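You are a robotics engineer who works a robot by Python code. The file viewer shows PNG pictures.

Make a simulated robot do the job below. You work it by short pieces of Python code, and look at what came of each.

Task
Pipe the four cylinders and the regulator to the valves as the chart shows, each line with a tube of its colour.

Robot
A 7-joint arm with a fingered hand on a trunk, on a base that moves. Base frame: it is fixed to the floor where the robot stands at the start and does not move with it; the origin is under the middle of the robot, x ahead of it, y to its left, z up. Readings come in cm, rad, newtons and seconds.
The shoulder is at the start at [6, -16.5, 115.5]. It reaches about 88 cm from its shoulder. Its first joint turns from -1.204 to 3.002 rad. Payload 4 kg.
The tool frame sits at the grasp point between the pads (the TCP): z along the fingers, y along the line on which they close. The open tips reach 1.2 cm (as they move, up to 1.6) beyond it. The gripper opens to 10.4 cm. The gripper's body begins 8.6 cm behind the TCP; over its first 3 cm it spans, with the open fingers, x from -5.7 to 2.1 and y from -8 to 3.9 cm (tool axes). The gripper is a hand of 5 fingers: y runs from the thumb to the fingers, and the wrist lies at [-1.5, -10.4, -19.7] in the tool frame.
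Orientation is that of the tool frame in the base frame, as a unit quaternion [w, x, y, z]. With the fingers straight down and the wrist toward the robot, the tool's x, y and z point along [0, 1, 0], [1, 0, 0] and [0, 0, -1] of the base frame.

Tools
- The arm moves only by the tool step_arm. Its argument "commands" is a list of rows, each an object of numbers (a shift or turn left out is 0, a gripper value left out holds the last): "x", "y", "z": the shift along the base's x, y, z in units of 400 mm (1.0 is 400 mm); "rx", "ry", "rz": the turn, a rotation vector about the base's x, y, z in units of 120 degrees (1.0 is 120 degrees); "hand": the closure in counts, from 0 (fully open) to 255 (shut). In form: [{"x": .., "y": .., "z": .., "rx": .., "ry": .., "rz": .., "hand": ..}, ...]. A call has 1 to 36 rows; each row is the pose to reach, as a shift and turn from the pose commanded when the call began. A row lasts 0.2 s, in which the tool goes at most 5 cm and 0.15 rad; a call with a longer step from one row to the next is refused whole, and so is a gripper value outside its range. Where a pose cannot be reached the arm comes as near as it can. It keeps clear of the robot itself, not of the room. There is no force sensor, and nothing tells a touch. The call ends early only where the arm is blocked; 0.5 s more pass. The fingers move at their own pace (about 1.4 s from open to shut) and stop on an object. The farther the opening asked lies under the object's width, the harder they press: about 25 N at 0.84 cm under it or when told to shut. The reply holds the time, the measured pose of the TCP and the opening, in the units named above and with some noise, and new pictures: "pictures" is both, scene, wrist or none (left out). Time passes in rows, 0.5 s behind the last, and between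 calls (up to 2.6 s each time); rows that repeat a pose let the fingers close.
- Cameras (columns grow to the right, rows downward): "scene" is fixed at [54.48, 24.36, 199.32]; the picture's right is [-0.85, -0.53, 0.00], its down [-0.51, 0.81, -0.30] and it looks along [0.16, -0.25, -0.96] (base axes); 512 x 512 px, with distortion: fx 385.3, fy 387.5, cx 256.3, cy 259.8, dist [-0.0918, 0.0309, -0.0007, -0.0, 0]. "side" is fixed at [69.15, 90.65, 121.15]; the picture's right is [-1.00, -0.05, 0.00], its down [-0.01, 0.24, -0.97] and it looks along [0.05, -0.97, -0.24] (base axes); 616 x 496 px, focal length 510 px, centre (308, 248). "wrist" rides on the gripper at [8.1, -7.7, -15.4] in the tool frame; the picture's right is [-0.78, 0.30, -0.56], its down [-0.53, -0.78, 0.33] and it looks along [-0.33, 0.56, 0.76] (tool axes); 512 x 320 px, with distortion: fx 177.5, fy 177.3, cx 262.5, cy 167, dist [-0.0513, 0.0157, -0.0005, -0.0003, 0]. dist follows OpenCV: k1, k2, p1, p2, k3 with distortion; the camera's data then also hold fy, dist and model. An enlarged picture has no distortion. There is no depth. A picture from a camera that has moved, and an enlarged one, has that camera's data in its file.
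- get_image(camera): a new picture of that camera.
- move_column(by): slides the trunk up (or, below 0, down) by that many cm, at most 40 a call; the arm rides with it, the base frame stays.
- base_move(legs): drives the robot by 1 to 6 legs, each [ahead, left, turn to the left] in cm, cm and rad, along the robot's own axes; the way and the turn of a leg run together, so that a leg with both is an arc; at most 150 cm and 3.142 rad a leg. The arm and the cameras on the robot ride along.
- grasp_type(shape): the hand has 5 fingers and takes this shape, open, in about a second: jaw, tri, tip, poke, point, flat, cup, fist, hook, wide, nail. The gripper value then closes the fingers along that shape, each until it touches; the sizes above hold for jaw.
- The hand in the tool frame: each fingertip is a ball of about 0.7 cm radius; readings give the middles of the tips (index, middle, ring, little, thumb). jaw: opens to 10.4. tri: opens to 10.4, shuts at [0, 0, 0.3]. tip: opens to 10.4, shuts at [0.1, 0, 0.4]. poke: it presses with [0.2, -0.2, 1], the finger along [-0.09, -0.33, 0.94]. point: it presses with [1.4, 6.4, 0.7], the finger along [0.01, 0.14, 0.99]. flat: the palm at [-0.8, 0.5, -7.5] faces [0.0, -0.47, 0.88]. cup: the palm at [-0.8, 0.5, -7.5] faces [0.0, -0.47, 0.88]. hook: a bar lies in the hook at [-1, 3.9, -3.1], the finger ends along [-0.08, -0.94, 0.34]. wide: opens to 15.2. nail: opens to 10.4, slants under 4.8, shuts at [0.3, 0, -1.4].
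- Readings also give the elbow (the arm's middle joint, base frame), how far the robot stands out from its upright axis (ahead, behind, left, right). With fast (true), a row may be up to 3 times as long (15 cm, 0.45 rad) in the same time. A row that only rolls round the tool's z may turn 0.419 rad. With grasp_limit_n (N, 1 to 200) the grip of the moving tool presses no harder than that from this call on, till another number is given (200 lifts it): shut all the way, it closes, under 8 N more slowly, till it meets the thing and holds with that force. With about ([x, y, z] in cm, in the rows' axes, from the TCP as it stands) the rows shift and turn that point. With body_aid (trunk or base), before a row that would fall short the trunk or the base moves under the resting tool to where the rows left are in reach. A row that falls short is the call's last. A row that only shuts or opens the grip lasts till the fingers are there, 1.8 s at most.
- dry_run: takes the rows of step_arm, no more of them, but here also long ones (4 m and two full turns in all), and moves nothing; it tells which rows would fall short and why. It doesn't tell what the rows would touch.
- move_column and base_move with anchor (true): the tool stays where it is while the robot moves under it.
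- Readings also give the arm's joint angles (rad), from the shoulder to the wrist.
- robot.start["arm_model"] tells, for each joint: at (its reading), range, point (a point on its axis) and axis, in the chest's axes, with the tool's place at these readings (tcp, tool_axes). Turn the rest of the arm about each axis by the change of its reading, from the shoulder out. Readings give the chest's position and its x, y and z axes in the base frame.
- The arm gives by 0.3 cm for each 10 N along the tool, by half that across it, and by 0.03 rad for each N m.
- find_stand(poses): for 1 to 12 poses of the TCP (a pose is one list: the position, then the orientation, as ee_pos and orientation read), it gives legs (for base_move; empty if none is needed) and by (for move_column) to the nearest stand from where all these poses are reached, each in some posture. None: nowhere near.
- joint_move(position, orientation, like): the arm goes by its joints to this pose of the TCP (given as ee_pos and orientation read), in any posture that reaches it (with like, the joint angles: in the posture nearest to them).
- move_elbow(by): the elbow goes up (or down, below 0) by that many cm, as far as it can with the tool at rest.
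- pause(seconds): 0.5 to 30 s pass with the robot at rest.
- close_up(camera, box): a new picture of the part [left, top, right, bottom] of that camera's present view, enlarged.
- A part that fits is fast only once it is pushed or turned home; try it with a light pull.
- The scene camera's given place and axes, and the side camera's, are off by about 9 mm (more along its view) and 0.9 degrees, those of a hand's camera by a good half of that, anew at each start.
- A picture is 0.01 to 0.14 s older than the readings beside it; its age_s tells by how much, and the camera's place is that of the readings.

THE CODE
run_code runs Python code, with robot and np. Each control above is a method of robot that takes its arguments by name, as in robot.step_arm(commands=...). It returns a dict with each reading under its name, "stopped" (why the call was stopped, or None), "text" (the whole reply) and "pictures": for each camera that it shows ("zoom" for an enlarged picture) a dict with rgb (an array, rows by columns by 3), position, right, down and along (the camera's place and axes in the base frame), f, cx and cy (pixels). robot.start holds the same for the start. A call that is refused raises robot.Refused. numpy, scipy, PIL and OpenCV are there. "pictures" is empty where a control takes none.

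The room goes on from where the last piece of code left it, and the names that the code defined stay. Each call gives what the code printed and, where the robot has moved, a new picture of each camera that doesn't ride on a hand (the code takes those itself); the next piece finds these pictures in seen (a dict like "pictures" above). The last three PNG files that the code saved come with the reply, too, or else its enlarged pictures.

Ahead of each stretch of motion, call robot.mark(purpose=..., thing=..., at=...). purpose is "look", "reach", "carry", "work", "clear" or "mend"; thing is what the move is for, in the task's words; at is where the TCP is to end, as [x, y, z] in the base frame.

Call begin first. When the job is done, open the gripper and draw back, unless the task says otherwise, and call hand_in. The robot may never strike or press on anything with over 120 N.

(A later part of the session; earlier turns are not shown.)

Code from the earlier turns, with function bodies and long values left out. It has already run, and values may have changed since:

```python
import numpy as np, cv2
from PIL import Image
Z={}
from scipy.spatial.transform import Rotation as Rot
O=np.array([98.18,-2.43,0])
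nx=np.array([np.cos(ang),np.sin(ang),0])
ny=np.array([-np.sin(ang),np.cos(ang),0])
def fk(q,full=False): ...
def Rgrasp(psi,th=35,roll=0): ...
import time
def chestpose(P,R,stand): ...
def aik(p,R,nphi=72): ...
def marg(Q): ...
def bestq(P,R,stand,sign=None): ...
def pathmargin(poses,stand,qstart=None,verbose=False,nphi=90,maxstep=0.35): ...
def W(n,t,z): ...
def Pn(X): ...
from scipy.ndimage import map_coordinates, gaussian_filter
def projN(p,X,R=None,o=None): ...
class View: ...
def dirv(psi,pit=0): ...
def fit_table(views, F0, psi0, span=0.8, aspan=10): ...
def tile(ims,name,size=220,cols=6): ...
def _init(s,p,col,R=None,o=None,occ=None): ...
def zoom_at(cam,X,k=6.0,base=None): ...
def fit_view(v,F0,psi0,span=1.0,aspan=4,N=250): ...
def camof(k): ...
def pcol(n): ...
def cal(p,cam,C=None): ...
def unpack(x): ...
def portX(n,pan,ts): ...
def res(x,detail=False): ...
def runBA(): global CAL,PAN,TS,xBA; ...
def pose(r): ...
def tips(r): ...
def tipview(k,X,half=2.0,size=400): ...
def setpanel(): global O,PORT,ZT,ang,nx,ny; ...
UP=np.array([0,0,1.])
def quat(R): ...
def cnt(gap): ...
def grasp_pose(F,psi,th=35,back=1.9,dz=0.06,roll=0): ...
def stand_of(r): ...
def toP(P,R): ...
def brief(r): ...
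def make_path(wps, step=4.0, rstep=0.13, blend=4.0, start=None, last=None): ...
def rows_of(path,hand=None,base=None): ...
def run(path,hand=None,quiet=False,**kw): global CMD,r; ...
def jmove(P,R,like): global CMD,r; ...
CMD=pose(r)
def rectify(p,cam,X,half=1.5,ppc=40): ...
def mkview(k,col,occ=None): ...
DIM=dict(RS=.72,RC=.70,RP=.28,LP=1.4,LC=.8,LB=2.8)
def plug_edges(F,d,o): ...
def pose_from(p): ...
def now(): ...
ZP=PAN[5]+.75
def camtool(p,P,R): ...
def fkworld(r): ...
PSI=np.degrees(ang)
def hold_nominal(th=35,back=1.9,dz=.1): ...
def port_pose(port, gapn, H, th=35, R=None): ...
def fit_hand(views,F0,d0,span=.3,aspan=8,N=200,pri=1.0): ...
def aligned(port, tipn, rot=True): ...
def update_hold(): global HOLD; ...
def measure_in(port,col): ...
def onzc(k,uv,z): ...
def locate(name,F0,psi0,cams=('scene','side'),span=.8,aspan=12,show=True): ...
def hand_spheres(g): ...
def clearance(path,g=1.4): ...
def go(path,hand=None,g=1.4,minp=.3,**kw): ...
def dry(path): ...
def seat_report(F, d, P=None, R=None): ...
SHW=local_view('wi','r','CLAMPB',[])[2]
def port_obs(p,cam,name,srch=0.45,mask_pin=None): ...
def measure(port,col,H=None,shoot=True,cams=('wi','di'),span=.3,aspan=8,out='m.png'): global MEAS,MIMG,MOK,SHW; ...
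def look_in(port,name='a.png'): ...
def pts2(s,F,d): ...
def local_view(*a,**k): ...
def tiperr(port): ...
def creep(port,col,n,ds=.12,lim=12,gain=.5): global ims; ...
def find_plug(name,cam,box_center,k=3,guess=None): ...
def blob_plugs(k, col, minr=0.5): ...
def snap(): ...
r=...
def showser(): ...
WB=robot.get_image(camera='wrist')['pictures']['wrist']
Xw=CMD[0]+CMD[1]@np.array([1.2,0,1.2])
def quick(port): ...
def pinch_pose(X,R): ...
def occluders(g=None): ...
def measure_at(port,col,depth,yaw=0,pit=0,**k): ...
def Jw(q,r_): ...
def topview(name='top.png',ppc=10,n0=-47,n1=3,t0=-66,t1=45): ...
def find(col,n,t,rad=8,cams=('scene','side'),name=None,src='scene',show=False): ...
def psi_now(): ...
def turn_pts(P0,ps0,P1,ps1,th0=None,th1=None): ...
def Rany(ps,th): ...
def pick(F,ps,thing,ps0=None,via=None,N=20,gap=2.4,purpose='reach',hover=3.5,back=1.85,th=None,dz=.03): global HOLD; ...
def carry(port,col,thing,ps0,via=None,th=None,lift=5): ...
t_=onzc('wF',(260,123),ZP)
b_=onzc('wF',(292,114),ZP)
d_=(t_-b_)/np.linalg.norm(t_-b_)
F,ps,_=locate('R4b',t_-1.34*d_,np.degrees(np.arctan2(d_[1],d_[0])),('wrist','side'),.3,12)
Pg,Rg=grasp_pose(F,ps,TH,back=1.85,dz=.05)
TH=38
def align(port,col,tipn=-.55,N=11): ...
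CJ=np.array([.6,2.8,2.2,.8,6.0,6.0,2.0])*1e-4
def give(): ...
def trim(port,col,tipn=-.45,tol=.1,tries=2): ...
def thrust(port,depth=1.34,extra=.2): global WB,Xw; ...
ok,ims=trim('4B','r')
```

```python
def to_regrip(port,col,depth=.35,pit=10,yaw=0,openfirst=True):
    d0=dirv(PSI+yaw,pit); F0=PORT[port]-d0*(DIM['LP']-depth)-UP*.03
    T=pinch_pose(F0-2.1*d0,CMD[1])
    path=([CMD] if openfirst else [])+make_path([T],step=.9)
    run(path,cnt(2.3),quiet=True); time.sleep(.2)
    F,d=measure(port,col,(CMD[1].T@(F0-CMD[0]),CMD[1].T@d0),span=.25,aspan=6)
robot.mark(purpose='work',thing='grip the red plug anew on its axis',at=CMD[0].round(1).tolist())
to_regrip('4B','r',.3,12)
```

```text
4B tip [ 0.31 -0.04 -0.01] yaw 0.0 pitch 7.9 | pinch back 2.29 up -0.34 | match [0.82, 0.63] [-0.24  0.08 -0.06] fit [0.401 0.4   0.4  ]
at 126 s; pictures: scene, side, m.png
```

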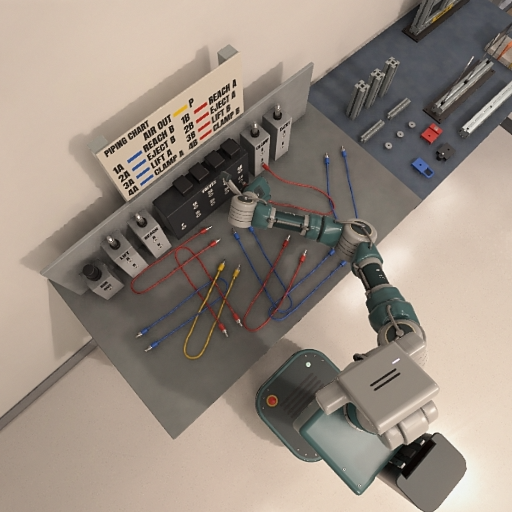

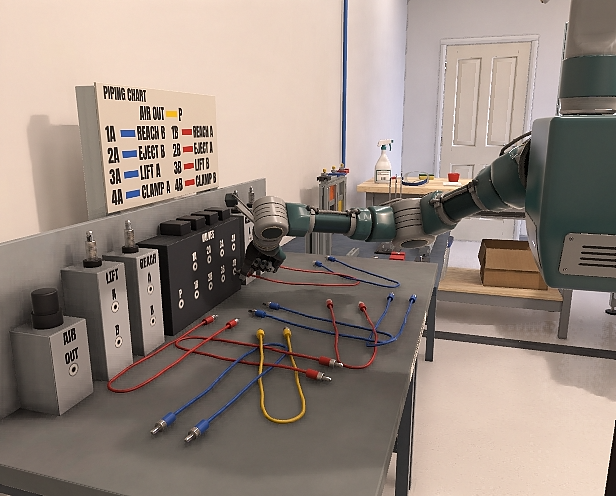

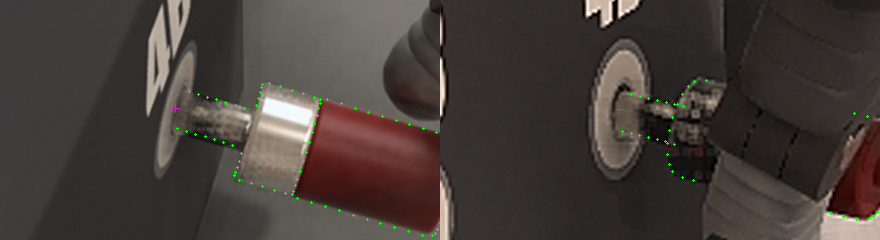

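```python
def push_home(port,col,Rf=None,lead=1.0):
    # fingers open round the hanging plug (MEAS); grip on the axis, straighten, push
    F,d=MEAS; Rf=Rgrasp(PSI,TH) if Rf is None else Rf
    Q=Rot.align_vectors([nx],[d])[0].as_matrix(); Pm,Rm=pose_from(Z['wi']); off=(Pm+SHW-CMD[0])*.5
    T=pinch_pose(F-2.1*d-UP*.03,Q.T@Rf); T=(T[0]-off,T[1])
    robot.mark(purpose='work',thing='push the plug home in '+port,at=(PORT[port]-nx*2.1).round(1).tolist())
    run(make_path([T],step=.8,rstep=.12),quiet=True)
    tip=F+DIM['LP']*d; dep=tiperr(port)[0]; A=(PORT[port]+nx*dep+Q@(CMD[0]-tip),Rf); g=give()*1.25*lead; g[2]*=.6; rem=DIM['LP']-dep
    path=[CMD,(A[0]+nx*.05,Rf),(A[0]+g*.7+nx*.1,Rf),(A[0]+g+nx*rem*.45,Rf),(A[0]+g+nx*rem*.85,Rf),(A[0]+g+nx*(rem+.2),Rf)]
    run(path,255,grasp_limit_n=25); print('lead',Pn(O+g).round(2),r['fingertips'][0],r['fingertips'][4],'err',(Pn(now()[0])-Pn(CMD[0])).round(2))
    return quick(port)
Image.fromarray(push_home('4B','r')).save('a.png')
```

```text
t 129.7 TCP(n,t,z) [ -2.72 -23.86  87.7 ] gap 0.62 q [0.962, 0.628, -0.997, 1.454, 0.178, -1.641, 2.388] elb [-42. -31. 100.] H 115.51 stopped None | err [-0.91  0.08 -0.3 ] [ 0.01  0.54 -0.64]
lead [0.33 0.25 0.22] [-0.01, 1.23, 0.42] [-0.21, -0.89, 0.19] err [-0.79 -0.29 -0.37]
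at 130 s; pictures: scene, side, a.png
```

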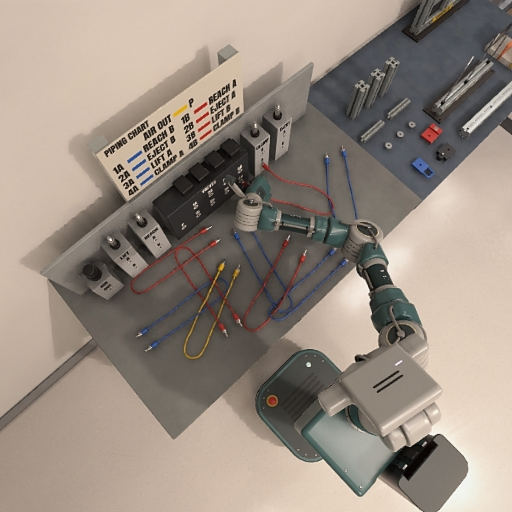

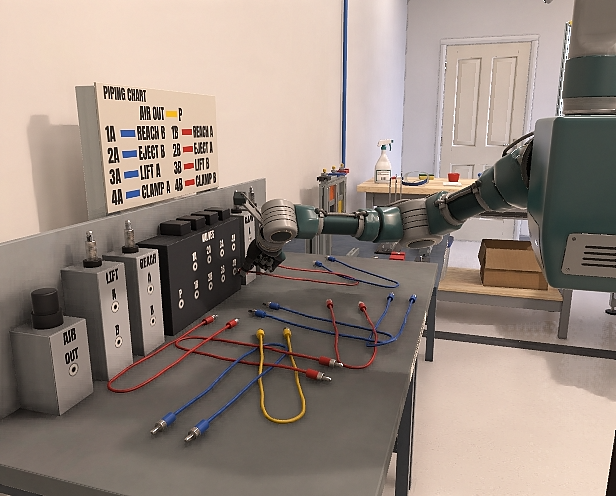

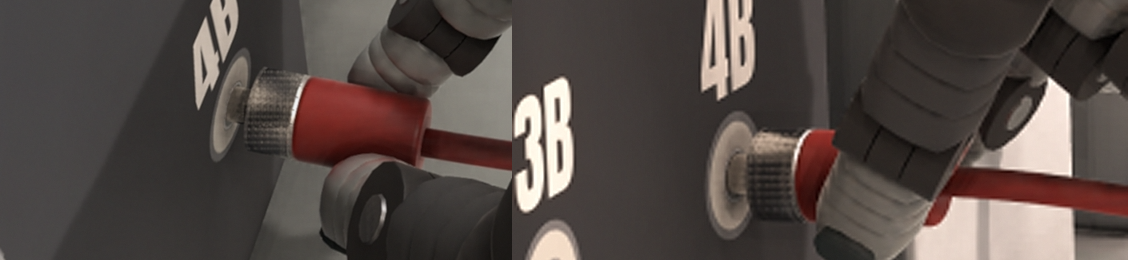

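```python
F,d=measure_at('4B','r',.85)
print([Pn(t)-Pn(PORT['4B']) for t in tips(r)])
```

```text
4B tip [0.88 0.08 0.11] yaw 2.6 pitch -0.3 | pinch back 2.16 up -0.38 | match [0.8, 0.53] [-0.09  0.03 -0.03] fit [0.194 0.194 0.194]
[array([-2.481, -1.108, -0.183]), array([-2.756,  1.015, -0.127])]
at 130 s; pictures: m.png
```

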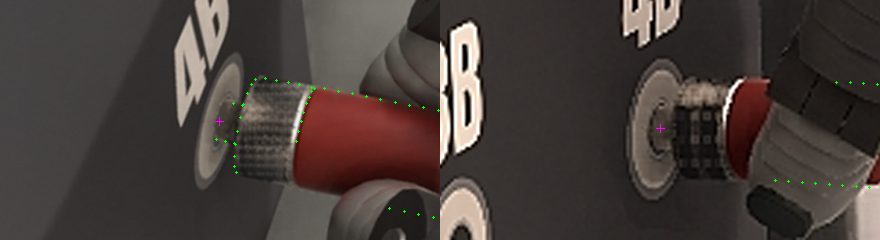

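```python
P0,R_=CMD
run([(P0+ny*.28+nx*.1,R_),(P0+ny*.3+nx*.35+UP*.03,R_),(P0+ny*.3+nx*.5+UP*.05,R_)]); print(r['fingertips'][0],r['fingertips'][4],(Pn(now()[0])-Pn(CMD[0])).round(2))
Image.fromarray(quick('4B')).save('a.png')
```

```text
t 130.8 TCP(n,t,z) [ -2.01 -23.66  87.8 ] gap 0.75 q [0.972, 0.609, -0.997, 1.424, 0.173, -1.635, 2.382] elb [-41. -31. 100.] H 115.43 stopped None | err [-0.74 -0.07 -0.25] [ 0.1   0.64 -0.86]
[0.03, 1.43, 0.55] [-0.26, -0.74, 0.18] [-0.68 -0.53 -0.45]
at 131 s; pictures: scene, side, a.png
```

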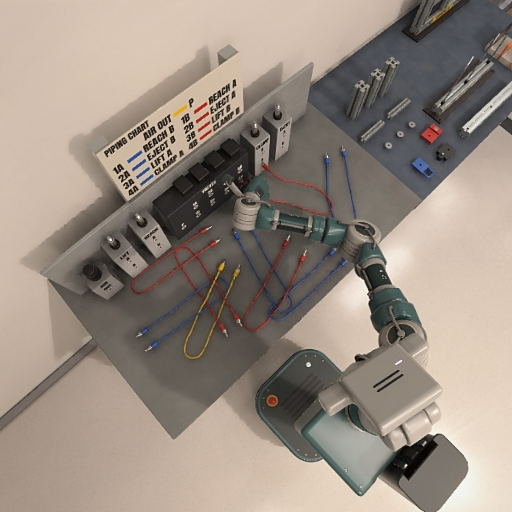

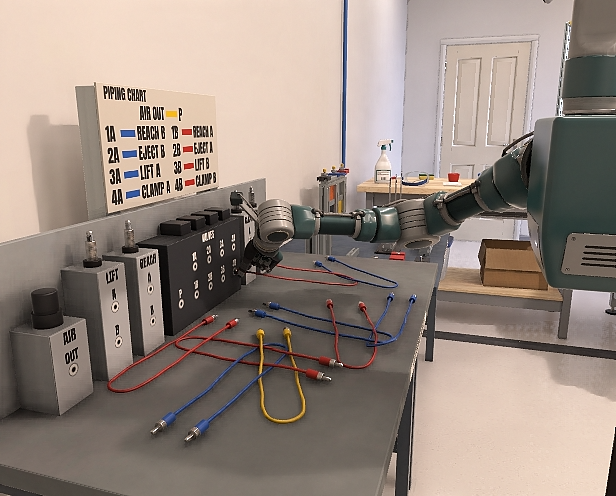

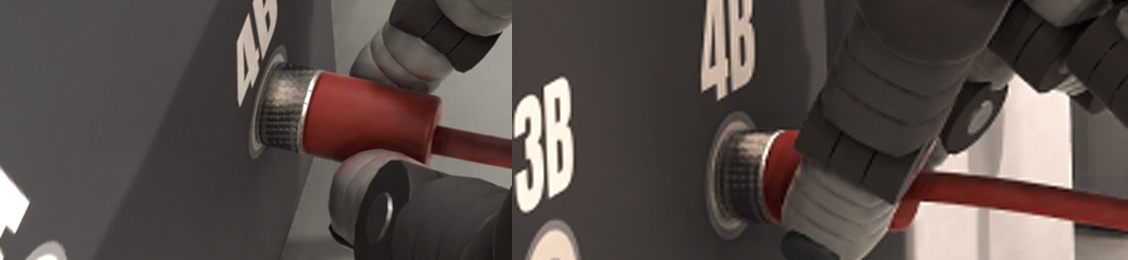

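```python
def pull_check(port):
    Pa=(now()[0]+pose(r)[0])/2; t=np.array(r['fingertips']); Pa=Pa+CMD[1][:,1]*(t[0][1]+t[4][1]+.2)/2*.6; R_=CMD[1]
    run([(Pa,R_),(Pa-nx*.38-ny*.15,R_)],quiet=True); e=Pn(now()[0])-Pn(CMD[0]); print('pull lag',e.round(2))
    return quick(port),Pa
def release(port,Pa,up=5,back=5):
    R_=CMD[1]; robot.mark(purpose='clear',thing='plug in '+port,at=(Pa-nx*back+UP*up).round(1).tolist())
    path=[(Pa,R_)]*2+make_path([(Pa-nx*back*.35+UP*up*.55,R_),(Pa-nx*back+UP*up,R_)],step=2.5,blend=1.5,start=(Pa,R_))
    run(path,cnt(2.4),quiet=True)
    return zoom_at('side',PORT[port]-nx*1.3,18)['rgb'][118:378]
im,Pa=pull_check('4B'); im2=release('4B',Pa)
Image.fromarray(np.hstack([im[:,512:],im2])).save('a.png'); topview()
```

```text
pull lag [ 0.24  0.25 -0.19]
at 134 s; pictures: scene, side, a.png, top.png
```

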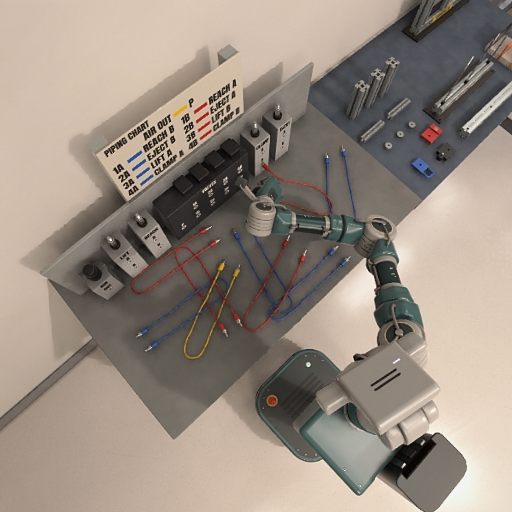

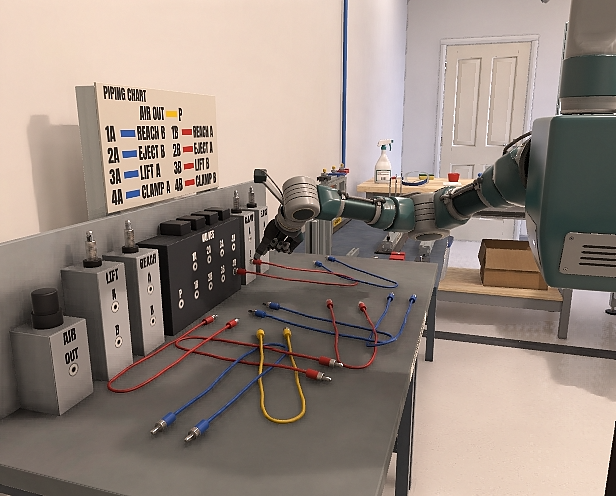

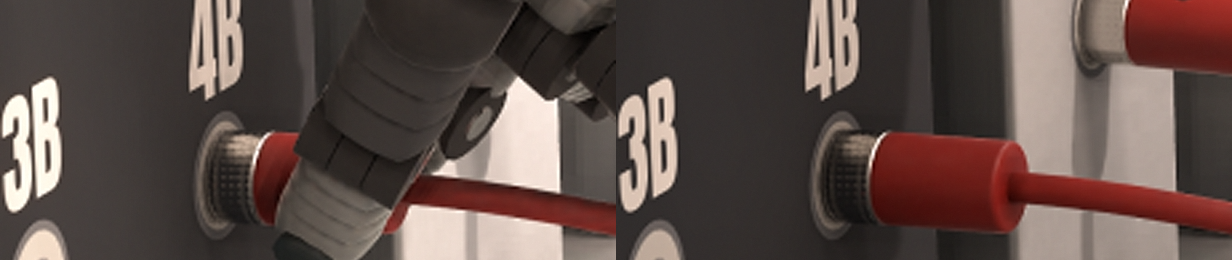

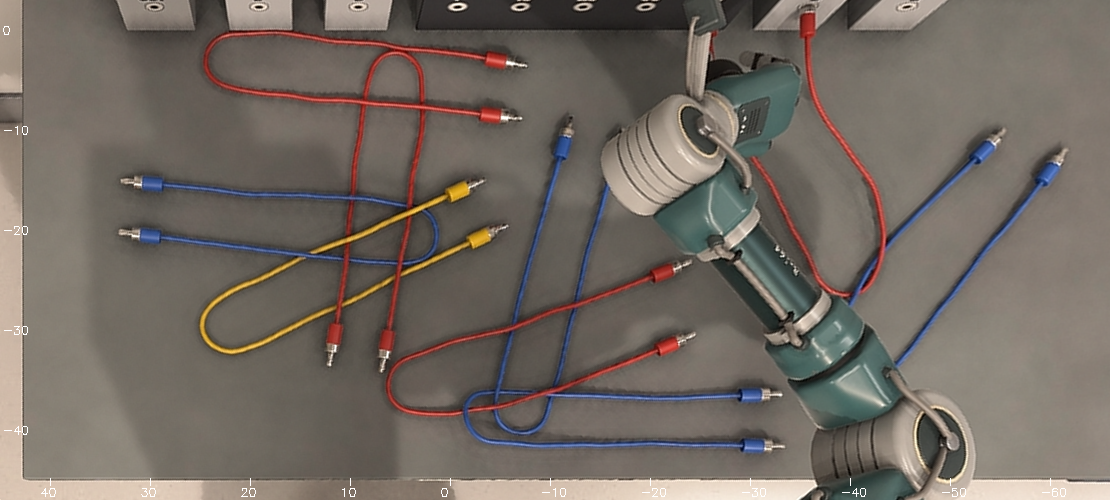

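```python
F,ps=find('b',-11,-54.3,4,name='B4a',show=True)
Pg,Rg=grasp_pose(F,ps,TH); st=stand_of(r); qn=np.array(r['joint angles'])
ps_=[toP(*x) for x in make_path([(Pg+UP*6,Rg),(Pg,Rg)])]
print([(m,p[-1].round(2)) for m,p in pathmargin(ps_,st,qn)])
print(bestq(*toP(Pg,Rg),st,1))
```

```text
found [([-11.1, -54.2], -44, np.float64(0.43))]
B4a [-11.08 -54.22  82.64] psi 315.9 score 0.34
[(np.float64(-9.0), array([ 1.77,  0.28,  2.8 ,  1.08,  2.16, -0.73,  3.04])), (np.float64(0.25), array([ 0.94,  0.88, -1.02,  1.08,  0.35, -1.63,  2.73]))]
(np.float64(0.5545401435598478), array([ 1.422,  0.911, -1.935,  1.077, -2.278,  1.453, -0.148]), array([ 27.803, -42.078,  -4.025]))
at 134 s; pictures: l.png
```

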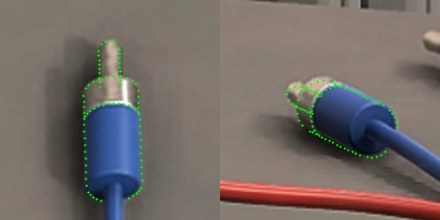

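```python
def trim(port,col,tipn=-.45,tol=.11,tries=2):
    ims=[]
    for i in range(tries):
        e=tiperr(port); F,d=MEAS
        if np.hypot(e[1],e[2])<tol and d@nx>np.cos(np.radians(3)): break
        T=aligned(port,min(e[0]+.1,-.4),rot=d@nx<np.cos(np.radians(2.2))); T=(T[0]+(ny*e[1]+UP*e[2])*.35,T[1])
        run([T],quiet=True); measure(port,col,out=None,span=.2,aspan=4); update_hold(); ims.append(MIMG)
        if not MOK: break
    e=tiperr(port); return MOK and np.hypot(e[1],e[2])<tol*1.3,ims
def start_pin(port,col,depth=.95,N=11,Rf=None):
    global Xw,WB
    ims=[]; ok=False
    measure(port,col,out=None,span=.4,aspan=10); ims.append(MIMG)
    robot.mark(purpose='work',thing='start the plug in '+port,at=(PORT[port]-nx*3).round(1).tolist())
    if MOK:
        update_hold(); e=tiperr(port); T1=aligned(port,-.9); T=aligned(port,-.58); c=(ny*np.clip(e[1],-.08,.08)+UP*np.clip(e[2],-.08,.08))
        run([(T1[0]+c,T1[1]),((T1[0]+T[0])/2+c,T[1]),(T[0]+c,T[1])],quiet=True,grasp_limit_n=N); time.sleep(.2)
        measure(port,col,out=None); update_hold(); ims.append(MIMG)
    if MOK: ok,i2=trim(port,col); ims+=i2
    if ok:
        WB=robot.get_image(camera='wrist')['pictures']['wrist']; Xw=CMD[0]+CMD[1]@np.array([1.2,0,1.2])
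        e=tiperr(port); P0=CMD[0]-(ny*e[1]+UP*e[2])*.5-nx*e[0]; R_=CMD[1]; g=give(); P1=P0+nx*depth+ny*(g@ny)*.7
        d0=dirv(PSI,7.5); F0=PORT[port]-d0*(DIM['LP']-.35)-UP*.04; Rf=Rgrasp(PSI,TH) if Rf is None else Rf
        Q=Rot.align_vectors([nx],[d0])[0].as_matrix(); T=pinch_pose(F0-2.1*d0-UP*.03,Q.T@Rf)
        tail=make_path([T],step=.8,rstep=.1,start=(P1,R_))
        path=[(P0+nx*.2,R_),(P1,R_),(P1,R_),(P1,R_)]+tail
        run(path,[255]*3+[cnt(2.3)]*(1+len(tail)),quiet=True); time.sleep(.2)
        measure(port,col,(CMD[1].T@(F0-CMD[0]),CMD[1].T@d0),span=.25,aspan=6,out=None); ims.append(MIMG)
    Image.fromarray(np.vstack(ims[-2:])).save('a.png')
    return ok and MEAS_SC>.25 and tiperr(port)[0]>.15
_fh=fit_hand
def fit_hand(*a,**k):
    global MEAS_SC
    o=_fh(*a,**k); MEAS_SC=o[2][0]; return o
pick(F,ps,'first plug of the blue tube for EJECT B - 2A',via=[(W(-10,-44,93),Rgrasp(PSI-28,TH))],N=5)
carry('EJECTB','b','blue tube plug to EJECT B',None,lift=4)
print(start_pin('EJECTB','b'))
```

```text
clear: panel [6.2, 4.0, 0.0] bench [0.8, 10.0, 13.0]
t 136.5 TCP(n,t,z) [-12.58 -52.72  83.09] gap 2.46 q [0.855, 0.843, -0.824, 1.093, 0.215, -1.669, 2.656] elb [-47. -37. 101.] H 115.57 stopped None | err [0.03 0.01 0.22] [-0.16 -0.16  0.04]
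closed [0.08, 1.53, 0.44] [0.17, -1.36, 0.44]
clear: panel [3.6, 0.0, 10.0] bench [1.9, 10.0, 0.0]
t 140.2 TCP(n,t,z) [ -4.6  -42.92  87.93] gap 0.67 q [0.866, 0.967, -0.876, 1.395, 0.333, -1.283, 2.232] elb [-49. -40. 103.] H 115.53 stopped None | err [-0.02  0.01 -0.06] [ 0.09 -0.16 -0.08]
tips apart 2.43
EJECTB tip [-1.15  0.12  0.05] yaw 2.0 pitch 3.7 | pinch back 1.78 up -0.05 | match [0.89, 0.89] [-0.06  0.09 -0.07] fit [0.407 0.404 0.397]
EJECTB tip [-0.61 -0.17  0.12] yaw -5.3 pitch 0.5 | pinch back 1.76 up 0.04 | match [0.84, 0.89] [-0.12  0.17 -0.11] fit [0.368 0.368 0.368]
EJECTB tip [-0.56  0.04  0.01] yaw -1.0 pitch -0.5 | pinch back 1.75 up 0.03 | match [0.84, 0.89] [-0.04  0.14 -0.08] fit [0.365 0.365 0.365]
EJECTB tip [0.7  0.08 0.09] yaw -0.7 pitch 4.8 | pinch back 2.62 up -0.48 | match [0.71, 0.65] [-0.13  0.2  -0.17] fit [0.399 0.399 0.399]
True
at 145 s; pictures: scene, side, a.png
```

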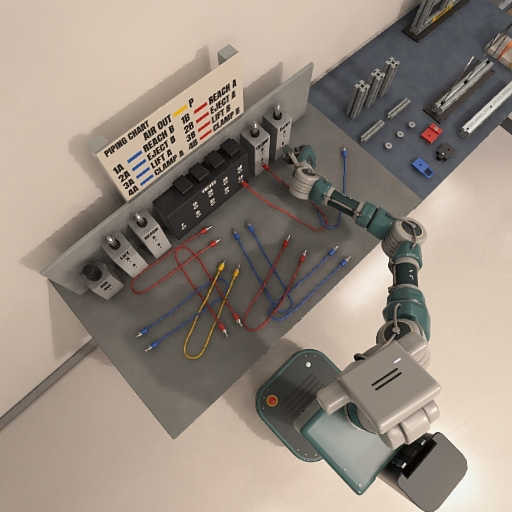

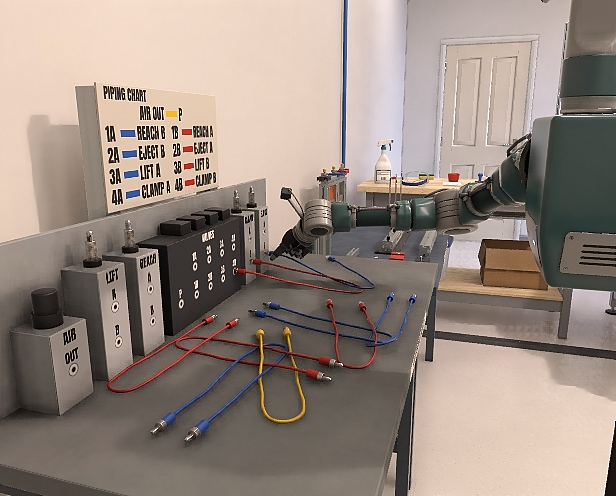

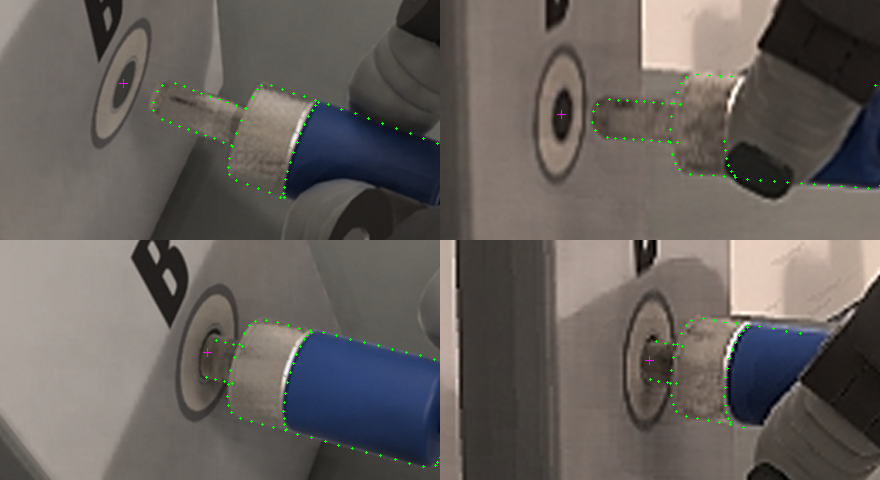

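```python
def push_home(port,col,Rf=None,side=1):
    F,d=MEAS; Rf=Rgrasp(PSI,TH) if Rf is None else Rf
    Q=Rot.align_vectors([nx],[d])[0].as_matrix(); Pm,Rm=pose_from(Z['wi']); off=(Pm+SHW-CMD[0])*.5
    T=pinch_pose(F-2.05*d+UP*.04,Q.T@Rf); T=(T[0]-off,T[1])
    robot.mark(purpose='work',thing='push the plug home in '+port,at=(PORT[port]-nx*2.1).round(1).tolist())
    pre=make_path([T],step=.8,rstep=.12)
    tip=F+DIM['LP']*d; dep=tiperr(port)[0]; A=PORT[port]+nx*dep+Q@(T[0]-tip); g=give(); rem=DIM['LP']-dep
    g=nx*((g@nx)*1.5+.25)+ny*((g@ny)*1.4+.2*side)+UP*g[2]*.75
    path=pre+[T,T,(A+g*.15,Rf),(A+g*.6+nx*.05,Rf),(A+g+nx*rem*.3,Rf),(A+g+nx*rem*.7,Rf),(A+g+nx*(rem+.15),Rf)]
    run(path,[None]*(len(pre)+1)+[255]*6,grasp_limit_n=25,quiet=True); print('lead',Pn(O+g).round(2),r['fingertips'][0],r['fingertips'][4],'err',(Pn(now()[0])-Pn(CMD[0])).round(2))
    return quick(port)
def seat_gap(port,col):
    # how far the collar stands off the face, from the sleeve's front edge in the side camera
    X=PORT[port]; k='di'; Z[k]=zoom_at('side',X-nx,12); v=mkview(k,col); best=[]
    for gap in np.arange(-.15,1.2,.02):
        a=np.linspace(-.2,1.0,12)[:,None]; vv=v.o-X; m=np.cross(nx,vv); m/=np.linalg.norm(m); m*=np.sign(m[2]); u=np.cross(m,nx); u*=np.sign(u@vv)
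        C=X-nx*(gap+DIM['LC'])+.69*(np.sin(a)*m+np.cos(a)*u); q1=projN(v.p,C-nx*.08,v.R,v.o); q2=projN(v.p,C+nx*.08,v.R,v.o)
        best.append(((map_coordinates(v.ch,q1.T[::-1],order=1)-map_coordinates(v.ch,q2.T[::-1],order=1)).mean(),gap))
    s,g=max(best); print(port,'stand-off %.2f (edge %.2f)'%(g,s)); return g,s
im=push_home('EJECTB','b'); Image.fromarray(im).save('a.png')
seat_gap('EJECTB','b'); seat_gap('4B','r'); seat_gap('CLAMPB','r')
```

```text
lead [0.79 0.88 0.14] [-0.01, 1.39, 0.37] [-0.23, -0.91, 0.19] err [-0.62 -0.75 -0.24]
EJECTB stand-off -0.03 (edge 0.47)
4B stand-off 0.05 (edge 0.81)
CLAMPB stand-off 0.01 (edge 0.55)
at 148 s; pictures: scene, side, a.png
```

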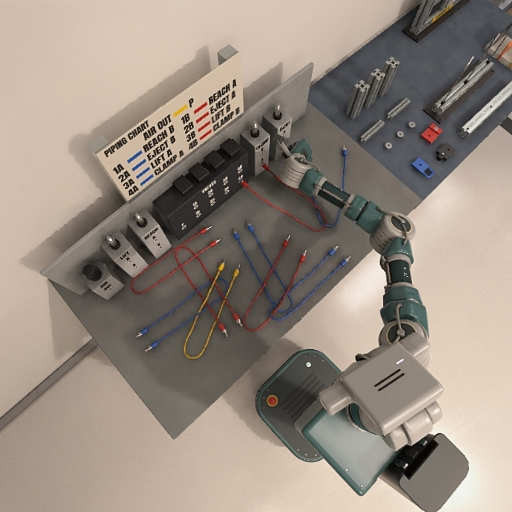

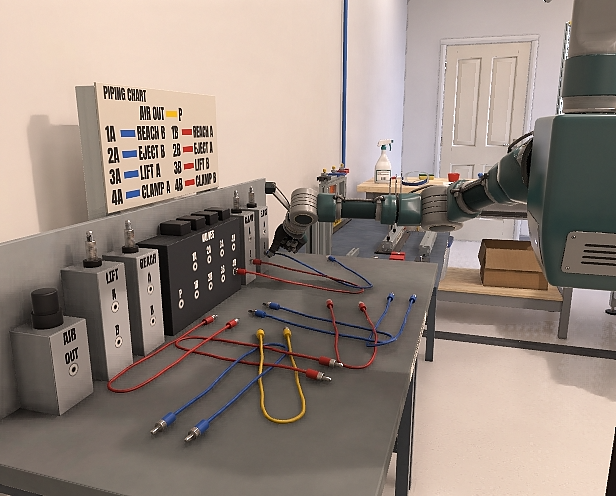

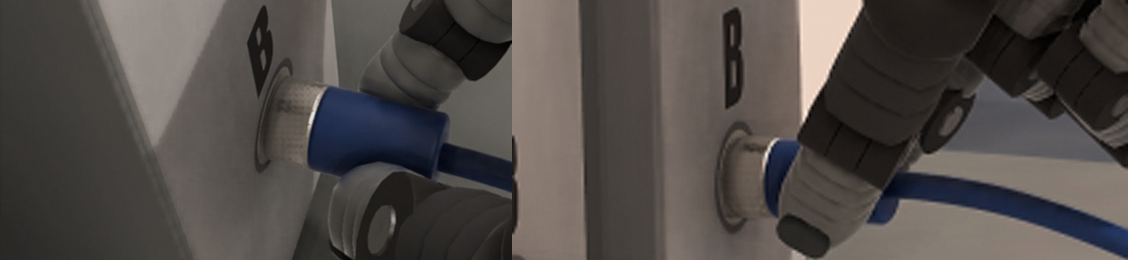

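```python
im,Pa=pull_check('EJECTB'); seat_gap('EJECTB','b'); im2=release('EJECTB',Pa,up=9,back=11); seat_gap('EJECTB','b')
Image.fromarray(im2).save('a.png'); topview()
def worldfk(q,r_):
    p,R,pts,_=fk(np.array(q),True); C=np.array(r_['chest axes']).T; c=np.array(r_['chest position']); return c+C@p,C@R,c+pts@C.T
def jsim(q0,q1):
    path=[worldfk(np.array(q0)+(np.array(q1)-np.array(q0))*s,r)[:2] for s in np.linspace(0,1,25)]
    P=np.array([Pn(p) for p,R in path]); a,b=P[0],P[-1]; u=(b-a)/np.linalg.norm(b-a); dev=np.linalg.norm(np.cross(P-a,u),axis=1).max()
    print('dev %.0f, n max %.0f, z min %.0f max %.0f'%(dev,P[:,0].max(),P[:,2].min(),P[:,2].max())); clearance(path,2.4)
F,ps=find('b',-11.5,-16.5,3,name='B2b')
Pg,Rg=grasp_pose(F,ps,TH)
for dn,dz in[(0,10),(-8,12),(-14,14)]:
    m,q,E=bestq(*toP(Pg+UP*dz+nx*dn,Rg),stand_of(r),1); print(dn,dz,round(m,2),q); jsim(r['joint angles'],q)
print(r['joint angles'])
```

```text
pull lag [ 0.31  0.19 -0.2 ]
EJECTB stand-off -0.01 (edge 0.49)
EJECTB stand-off 0.01 (edge 0.69)
found [([-11.3, -16.7], -14, np.float64(0.44))]
B2b [-11.32 -16.75  82.64] psi 346.6 score 0.4
0 10 0.3 [ 1.861  0.519 -2.204  1.81  -2.039  1.707  0.206]
dev 18, n max -2, z min 86 max 107
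clear: panel [-0.4, 0.0, 6.0] bench [1.7, 1.0, 20.0]
-8 12 0.26 [ 2.025  0.534 -2.31   2.113 -1.924  1.732  0.416]
dev 23, n max -3, z min 88 max 109
clear: panel [1.0, 0.0, 5.0] bench [3.9, 1.0, 20.0]
-14 14 0.19 [ 2.106  0.557 -2.304  2.321 -1.84   1.793  0.552]
dev 27, n max -4, z min 90 max 111
clear: panel [1.8, 0.0, 5.0] bench [6.1, 1.0, 20.0]
[0.805, 1.25, -0.763, 1.808, 0.503, -1.471, 2.257]
at 151 s; pictures: scene, side, a.png, top.png
```

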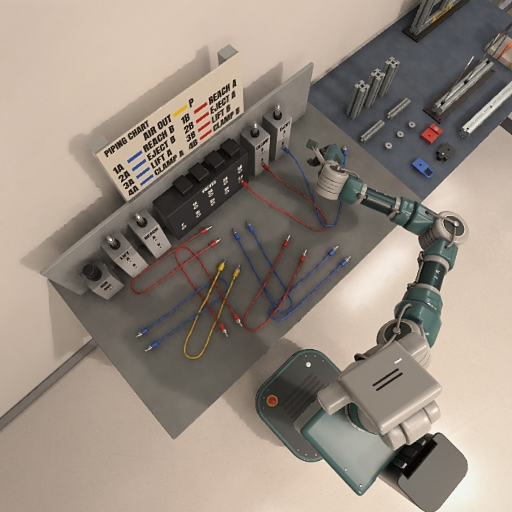

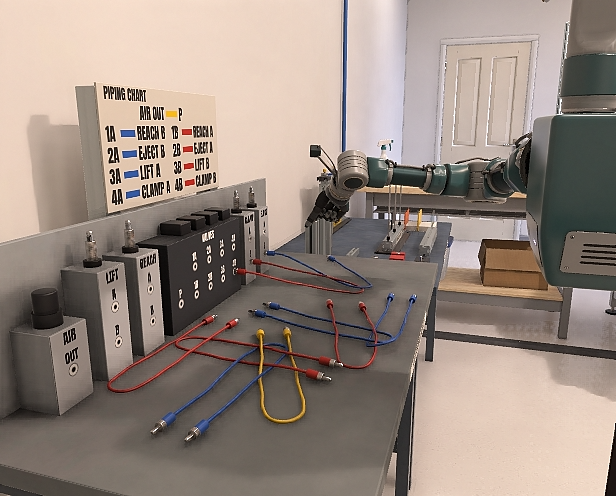

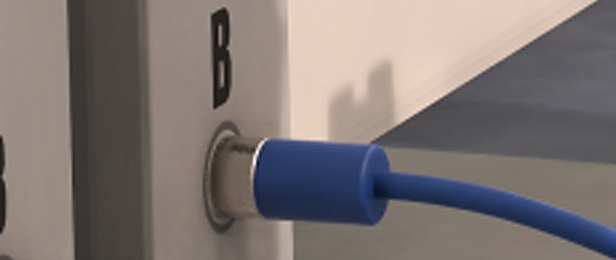

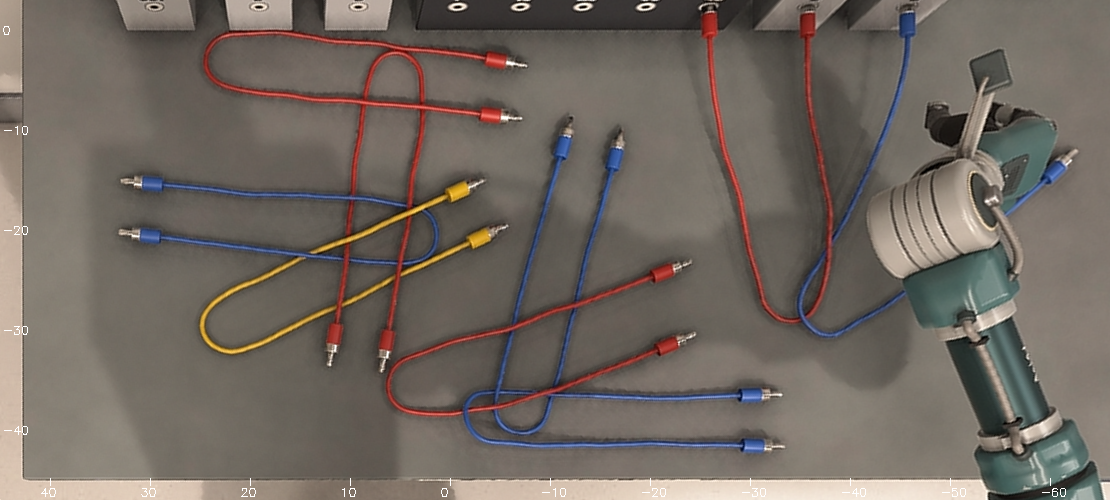

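```python
st=stand_of(r); qn=np.array(r['joint angles'])
def follow(P,R,q0):
    p_,R_=chestpose(*toP(P,R),st); Q,E=aik(p_,R_,180); i=np.abs(Q-q0).sum(1).argmin(); return Q[i]
for A_ in [(-24,-42,103),(-27,-40,106)]:
  for B_ in [(-20,-17,100),(-24,-17,103)]:
    PA=W(*A_); qa=follow(PA,CMD[1],qn); m,qb,E=bestq(*toP(W(*B_),Rg),st,1); print(A_,B_,qa.round(2),round(marg(qa[None])[0],2),qb.round(2),round(m,2)); jsim(qa,qb)
```

```text
(-24, -42, 103) (-20, -17, 100) [ 0.72  1.66 -0.69  2.18  0.75 -1.47  2.42] 0.33 [ 2.16  0.56 -2.31  2.09 -1.84  1.72  0.29] 0.26
dev 13, n max -12, z min 92 max 111
clear: panel [9.9, 1.0, 6.0] bench [7.9, 1.0, 20.0]
(-24, -42, 103) (-24, -17, 103) [ 0.72  1.66 -0.69  2.18  0.75 -1.47  2.42] 0.33 [ 2.28  0.58 -2.3   2.22 -1.75  1.76  0.33] 0.25
dev 14, n max -13, z min 95 max 113
clear: panel [10.8, 1.0, 6.0] bench [9.0, 0.0, 0.0]
(-27, -40, 106) (-20, -17, 100) [ 0.83  1.72 -0.71  2.29  0.84 -1.55  2.43] 0.22 [ 2.16  0.56 -2.31  2.09 -1.84  1.72  0.29] 0.26
dev 17, n max -14, z min 93 max 114
clear: panel [12.1, 1.0, 6.0] bench [8.5, 1.0, 20.0]
(-27, -40, 106) (-24, -17, 103) [ 0.83  1.72 -0.71  2.29  0.84 -1.55  2.43] 0.22 [ 2.28  0.58 -2.3   2.22 -1.75  1.76  0.33] 0.25
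dev 15, n max -15, z min 95 max 116
clear: panel [13.1, 1.0, 6.0] bench [9.0, 0.0, 0.0]
at 151 s; pictures: none, as the robot has not moved
```

```python
robot.mark(purpose='reach',thing='first plug of the blue tube for 4A - CLAMP A',at=Pg.round(1).tolist())
go(make_path([(W(-24,-42,103),CMD[1])],step=4),g=2.4)
PB=W(-20,-17,101); m,qb,E=bestq(*toP(PB,Rg),st,1); jsim(r['joint angles'],qb)
jmove(PB,Rg,qb)
pick(F,ps,'first plug of the blue tube for 4A - CLAMP A',N=5)
carry('CLAMPA','b','blue tube plug to CLAMP A',None,lift=9)
print(start_pin('CLAMPA','b'))
```

```text
clear: panel [13.1, 0.0, 0.0] bench [9.0, 0.0, 0.0]
t 152.8 TCP(n,t,z) [-23.99 -41.98 102.85] gap 2.46 q [0.726, 1.649, -0.691, 2.183, 0.75, -1.478, 2.419] elb [-65. -47. 118.] H 115.69 stopped None | err [ 0.02  0.02 -0.15] [ 0.08 -0.27 -0.08]
dev 13, n max -12, z min 93 max 112
clear: panel [9.9, 1.0, 6.0] bench [8.9, 1.0, 20.0]
t 157.8 TCP(n,t,z) [-19.81 -16.91 101.08] gap 2.46 q [2.166, 0.576, -2.264, 2.096, -1.84, 1.765, 0.267] elb [-41. -30. 131.] H 115.49 stopped None | err [0.21 0.03 0.08] [-0.24 -0.01 -0.01]
clear: panel [12.1, 4.0, 5.0] bench [0.8, 10.0, 9.0]
t 160.2 TCP(n,t,z) [-13.47 -16.21  83.24] gap 2.29 q [1.682, 0.442, -2.283, 1.7, -2.143, 1.607, 0.323] elb [-35. -26. 118.] H 115.39 stopped None | err [-0.06  0.07  0.37] [-0.19 -0.39 -0.08]
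closed [0.08, 1.25, 0.52] [0.26, -1.39, 0.38]
clear: panel [3.6, 0.0, 12.0] bench [1.9, 10.0, 0.0]
t 164.0 TCP(n,t,z) [ -4.49 -33.31  94.04] gap 0.24 q [1.827, 0.895, -2.149, 1.574, -2.342, 1.285, -0.408] elb [-44. -38. 120.] H 115.68 stopped None | err [0.13 0.11 0.06] [0.08 0.32 0.12]
tips apart 2.36
CLAMPA tip [-1.17 -0.08  0.56] yaw -7.7 pitch 11.9 | pinch back 1.54 up 0.26 | match [0.92, 0.86] [-0.19  0.2  -0.16] fit [0.482 0.482 0.48 ]
Traceback (most recent call last):
  File "code90", line 7, in <module>
    print(start_pin('CLAMPA','b'))
          ~~~~~~~~~^^^^^^^^^^^^^^
  File "code86", line 17, in start_pin
    run([(T1[0]+c,T1[1]),((T1[0]+T[0])/2+c,T[1]),(T[0]+c,T[1])],quiet=True,grasp_limit_n=N); time.sleep(.2)
    ~~~^^^^^^^^^^^^^^^^^^^^^^^^^^^^^^^^^^^^^^^^^^^^^^^^^^^^^^^^^^^^^^^^^^^^^^^^^^^^^^^^^^^^
  File "code24", line 56, in run
    r=robot.step_arm(commands=rows_of(pth,h),**kw); CMD=pth[-1]
Refused: row 1 steps farther than a row can; nothing moved
at 164 s; pictures: scene, side, 510_zoom.png, 511_zoom.png
```

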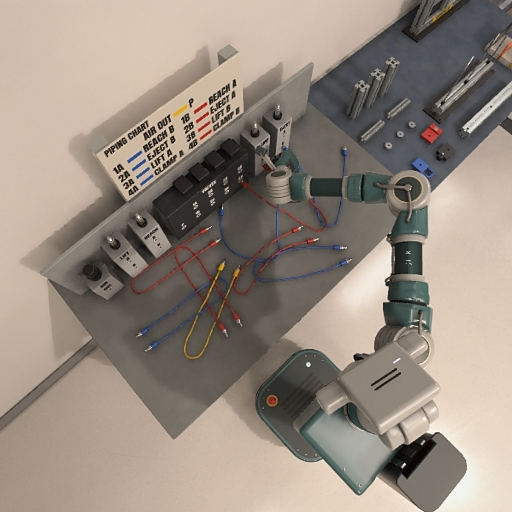

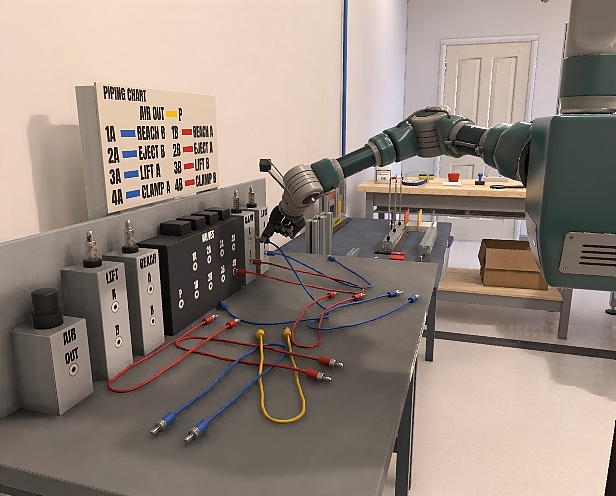

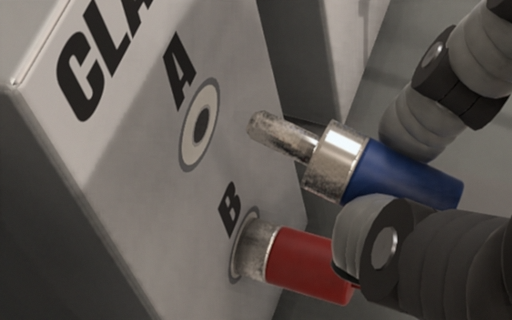

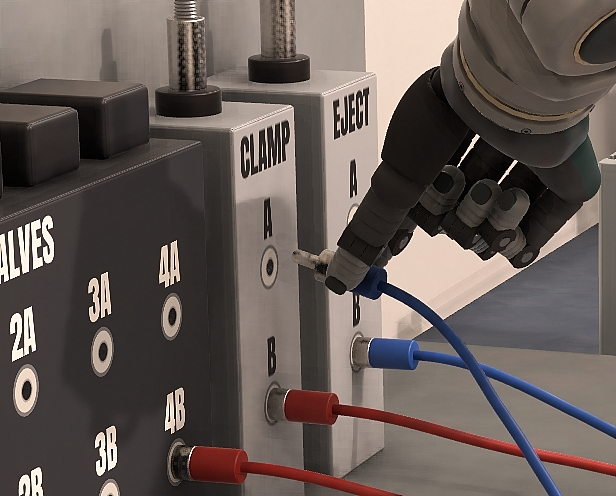

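```python
def start_pin(port,col,depth=.95,N=11,Rf=None,first=True):
    global Xw,WB
    ims=[]; ok=False
    if first: measure(port,col,out=None,span=.45,aspan=14); ims.append(MIMG)
    robot.mark(purpose='work',thing='start the plug in '+port,at=(PORT[port]-nx*3).round(1).tolist())
    if MOK:
        update_hold(); e=tiperr(port); T1=aligned(port,-.9); T=aligned(port,-.58); c=(ny*np.clip(e[1],-.08,.08)+UP*np.clip(e[2],-.08,.08))
        n=int(np.ceil(Rot.from_matrix(T1[1]@CMD[1].T).magnitude()/.12)); n=max(n,1)
        lead=[(CMD[0]+(T1[0]+c-CMD[0])*s,Rot.from_rotvec(Rot.from_matrix(T1[1]@CMD[1].T).as_rotvec()*s).as_matrix()@CMD[1]) for s in np.arange(1,n+1)/n]
        run(lead+[((T1[0]+T[0])/2+c,T[1]),(T[0]+c,T[1])],quiet=True,grasp_limit_n=N); time.sleep(.2)
        measure(port,col,out=None); update_hold(); ims.append(MIMG)
    if MOK: ok,i2=trim(port,col); ims+=i2
    if ok: ok=stab(port,col,depth,Rf); ims.append(MIMG)
    Image.fromarray(np.vstack(ims[-2:])).save('a.png')
    return ok
def stab(port,col,depth=.95,Rf=None):
    global Xw,WB
    WB=robot.get_image(camera='wrist')['pictures']['wrist']; Xw=CMD[0]+CMD[1]@np.array([1.2,0,1.2])
    e=tiperr(port); P0=CMD[0]-(ny*e[1]+UP*e[2])*.5-nx*e[0]; R_=CMD[1]; g=give(); P1=P0+nx*depth+ny*(g@ny)*.6
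    d0=dirv(PSI,6); F0=PORT[port]-d0*(DIM['LP']-.55); Rf=Rgrasp(PSI,TH) if Rf is None else Rf
    Q=Rot.align_vectors([nx],[d0])[0].as_matrix(); T=pinch_pose(F0-2.1*d0+UP*.08,Q.T@Rf)
    tail=make_path([T],step=.8,rstep=.1,start=(P1,R_))
    path=[(P0+nx*.2,R_),(P1,R_),(P1,R_),(P1,R_)]+tail
    run(path,[255]*3+[cnt(2.4)]*(1+len(tail)),quiet=True); time.sleep(.2)
    measure(port,col,(CMD[1].T@(F0-CMD[0]),CMD[1].T@d0),span=.3,aspan=6,out=None)
    return MEAS_SC>.22 and tiperr(port)[0]>.15
def trim(port,col,tipn=-.45,tol=.11,tries=2):
    ims=[]
    for i in range(tries):
        e=tiperr(port); F,d=MEAS
        if np.hypot(e[1],e[2])<tol and d@nx>np.cos(np.radians(3)): break
        T=aligned(port,min(e[0]+.1,-.4),rot=d@nx<np.cos(np.radians(2.2))); T=(T[0]+(ny*np.clip(e[1]*.35,-.08,.08)+UP*np.clip(e[2]*.35,-.08,.08)),T[1])
        run([T] if d@nx>np.cos(.13) else make_path([T],step=1,rstep=.13),quiet=True); measure(port,col,out=None,span=.2,aspan=4); update_hold(); ims.append(MIMG)
        if not MOK: break
    e=tiperr(port); return MOK and np.hypot(e[1],e[2])<tol*1.3,ims
print(start_pin('CLAMPA','b',first=False))
```

```text
CLAMPA tip [-0.77 -0.13  0.09] yaw 0.0 pitch 1.5 | pinch back 1.60 up 0.24 | match [0.81, 0.86] [-0.08  0.02 -0.02] fit [0.437 0.437 0.436]
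CLAMPA tip [-0.64 -0.04  0.  ] yaw 0.4 pitch 2.6 | pinch back 1.61 up 0.22 | match [0.79, 0.85] [-0.14  0.01 -0.02] fit [0.438 0.438 0.438]
CLAMPA tip [0.42 0.08 0.02] yaw -1.5 pitch 6.2 | pinch back 2.04 up -0.16 | match [0.74, 0.7] [-0.17  0.12 -0.12] fit [0.347 0.344 0.344]
True
at 169 s; pictures: scene, side, a.png
```

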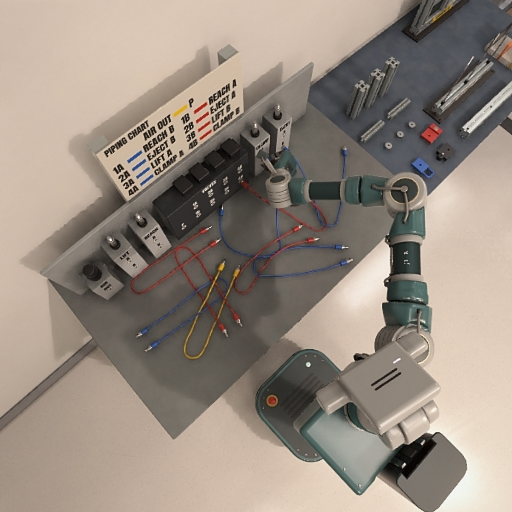

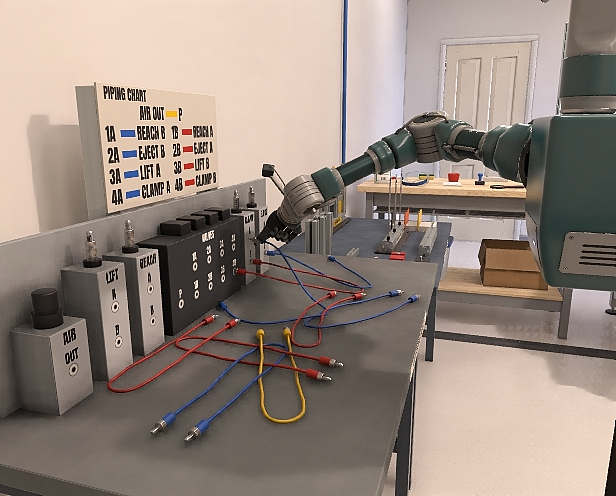

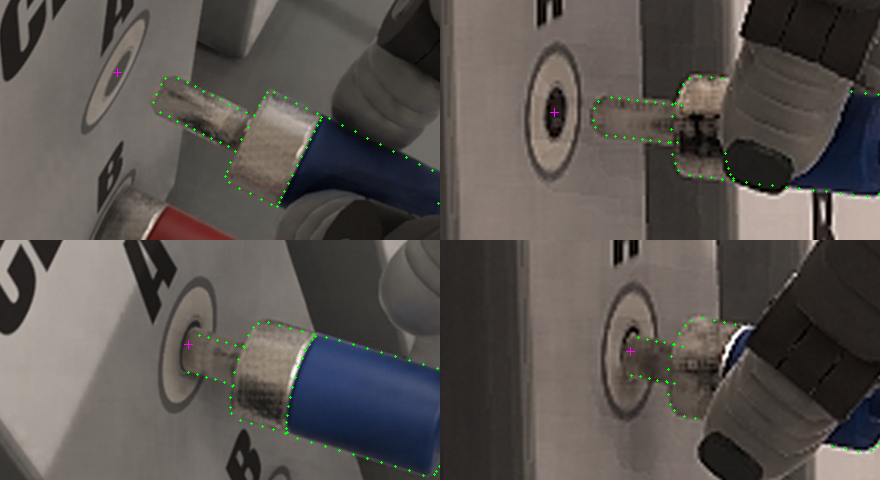

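```python
def finish(port,col,up=5,back=6,Rf=None,side=1,pushed=False):
    if not pushed: im=push_home(port,col,Rf,side)
    else: im=quick(port)
    g,s=seat_gap(port,col)
    if g>.08 or s<.15:
        Image.fromarray(im).save('a.png'); measure_at(port,col,1.34-g); return False
    im1,Pa=pull_check(port); g,s=seat_gap(port,col)
    if g>.12: Image.fromarray(im1).save('a.png'); return False
    im2=release(port,Pa,up,back); g,s=seat_gap(port,col); Image.fromarray(im2).save('a.png'); return True
ok=finish('CLAMPA','b'); print(ok)
if ok: topview()
```

```text
lead [0.84 0.86 0.28] [-0.05, 1.26, 0.44] [-0.21, -0.95, 0.14] err [-0.51 -0.59 -0.34]
CLAMPA stand-off -0.01 (edge 0.45)
pull lag [ 0.26  0.14 -0.13]
CLAMPA stand-off 0.01 (edge 0.47)
CLAMPA stand-off 0.03 (edge 0.66)
True
at 175 s; pictures: scene, side, a.png, top.png
```

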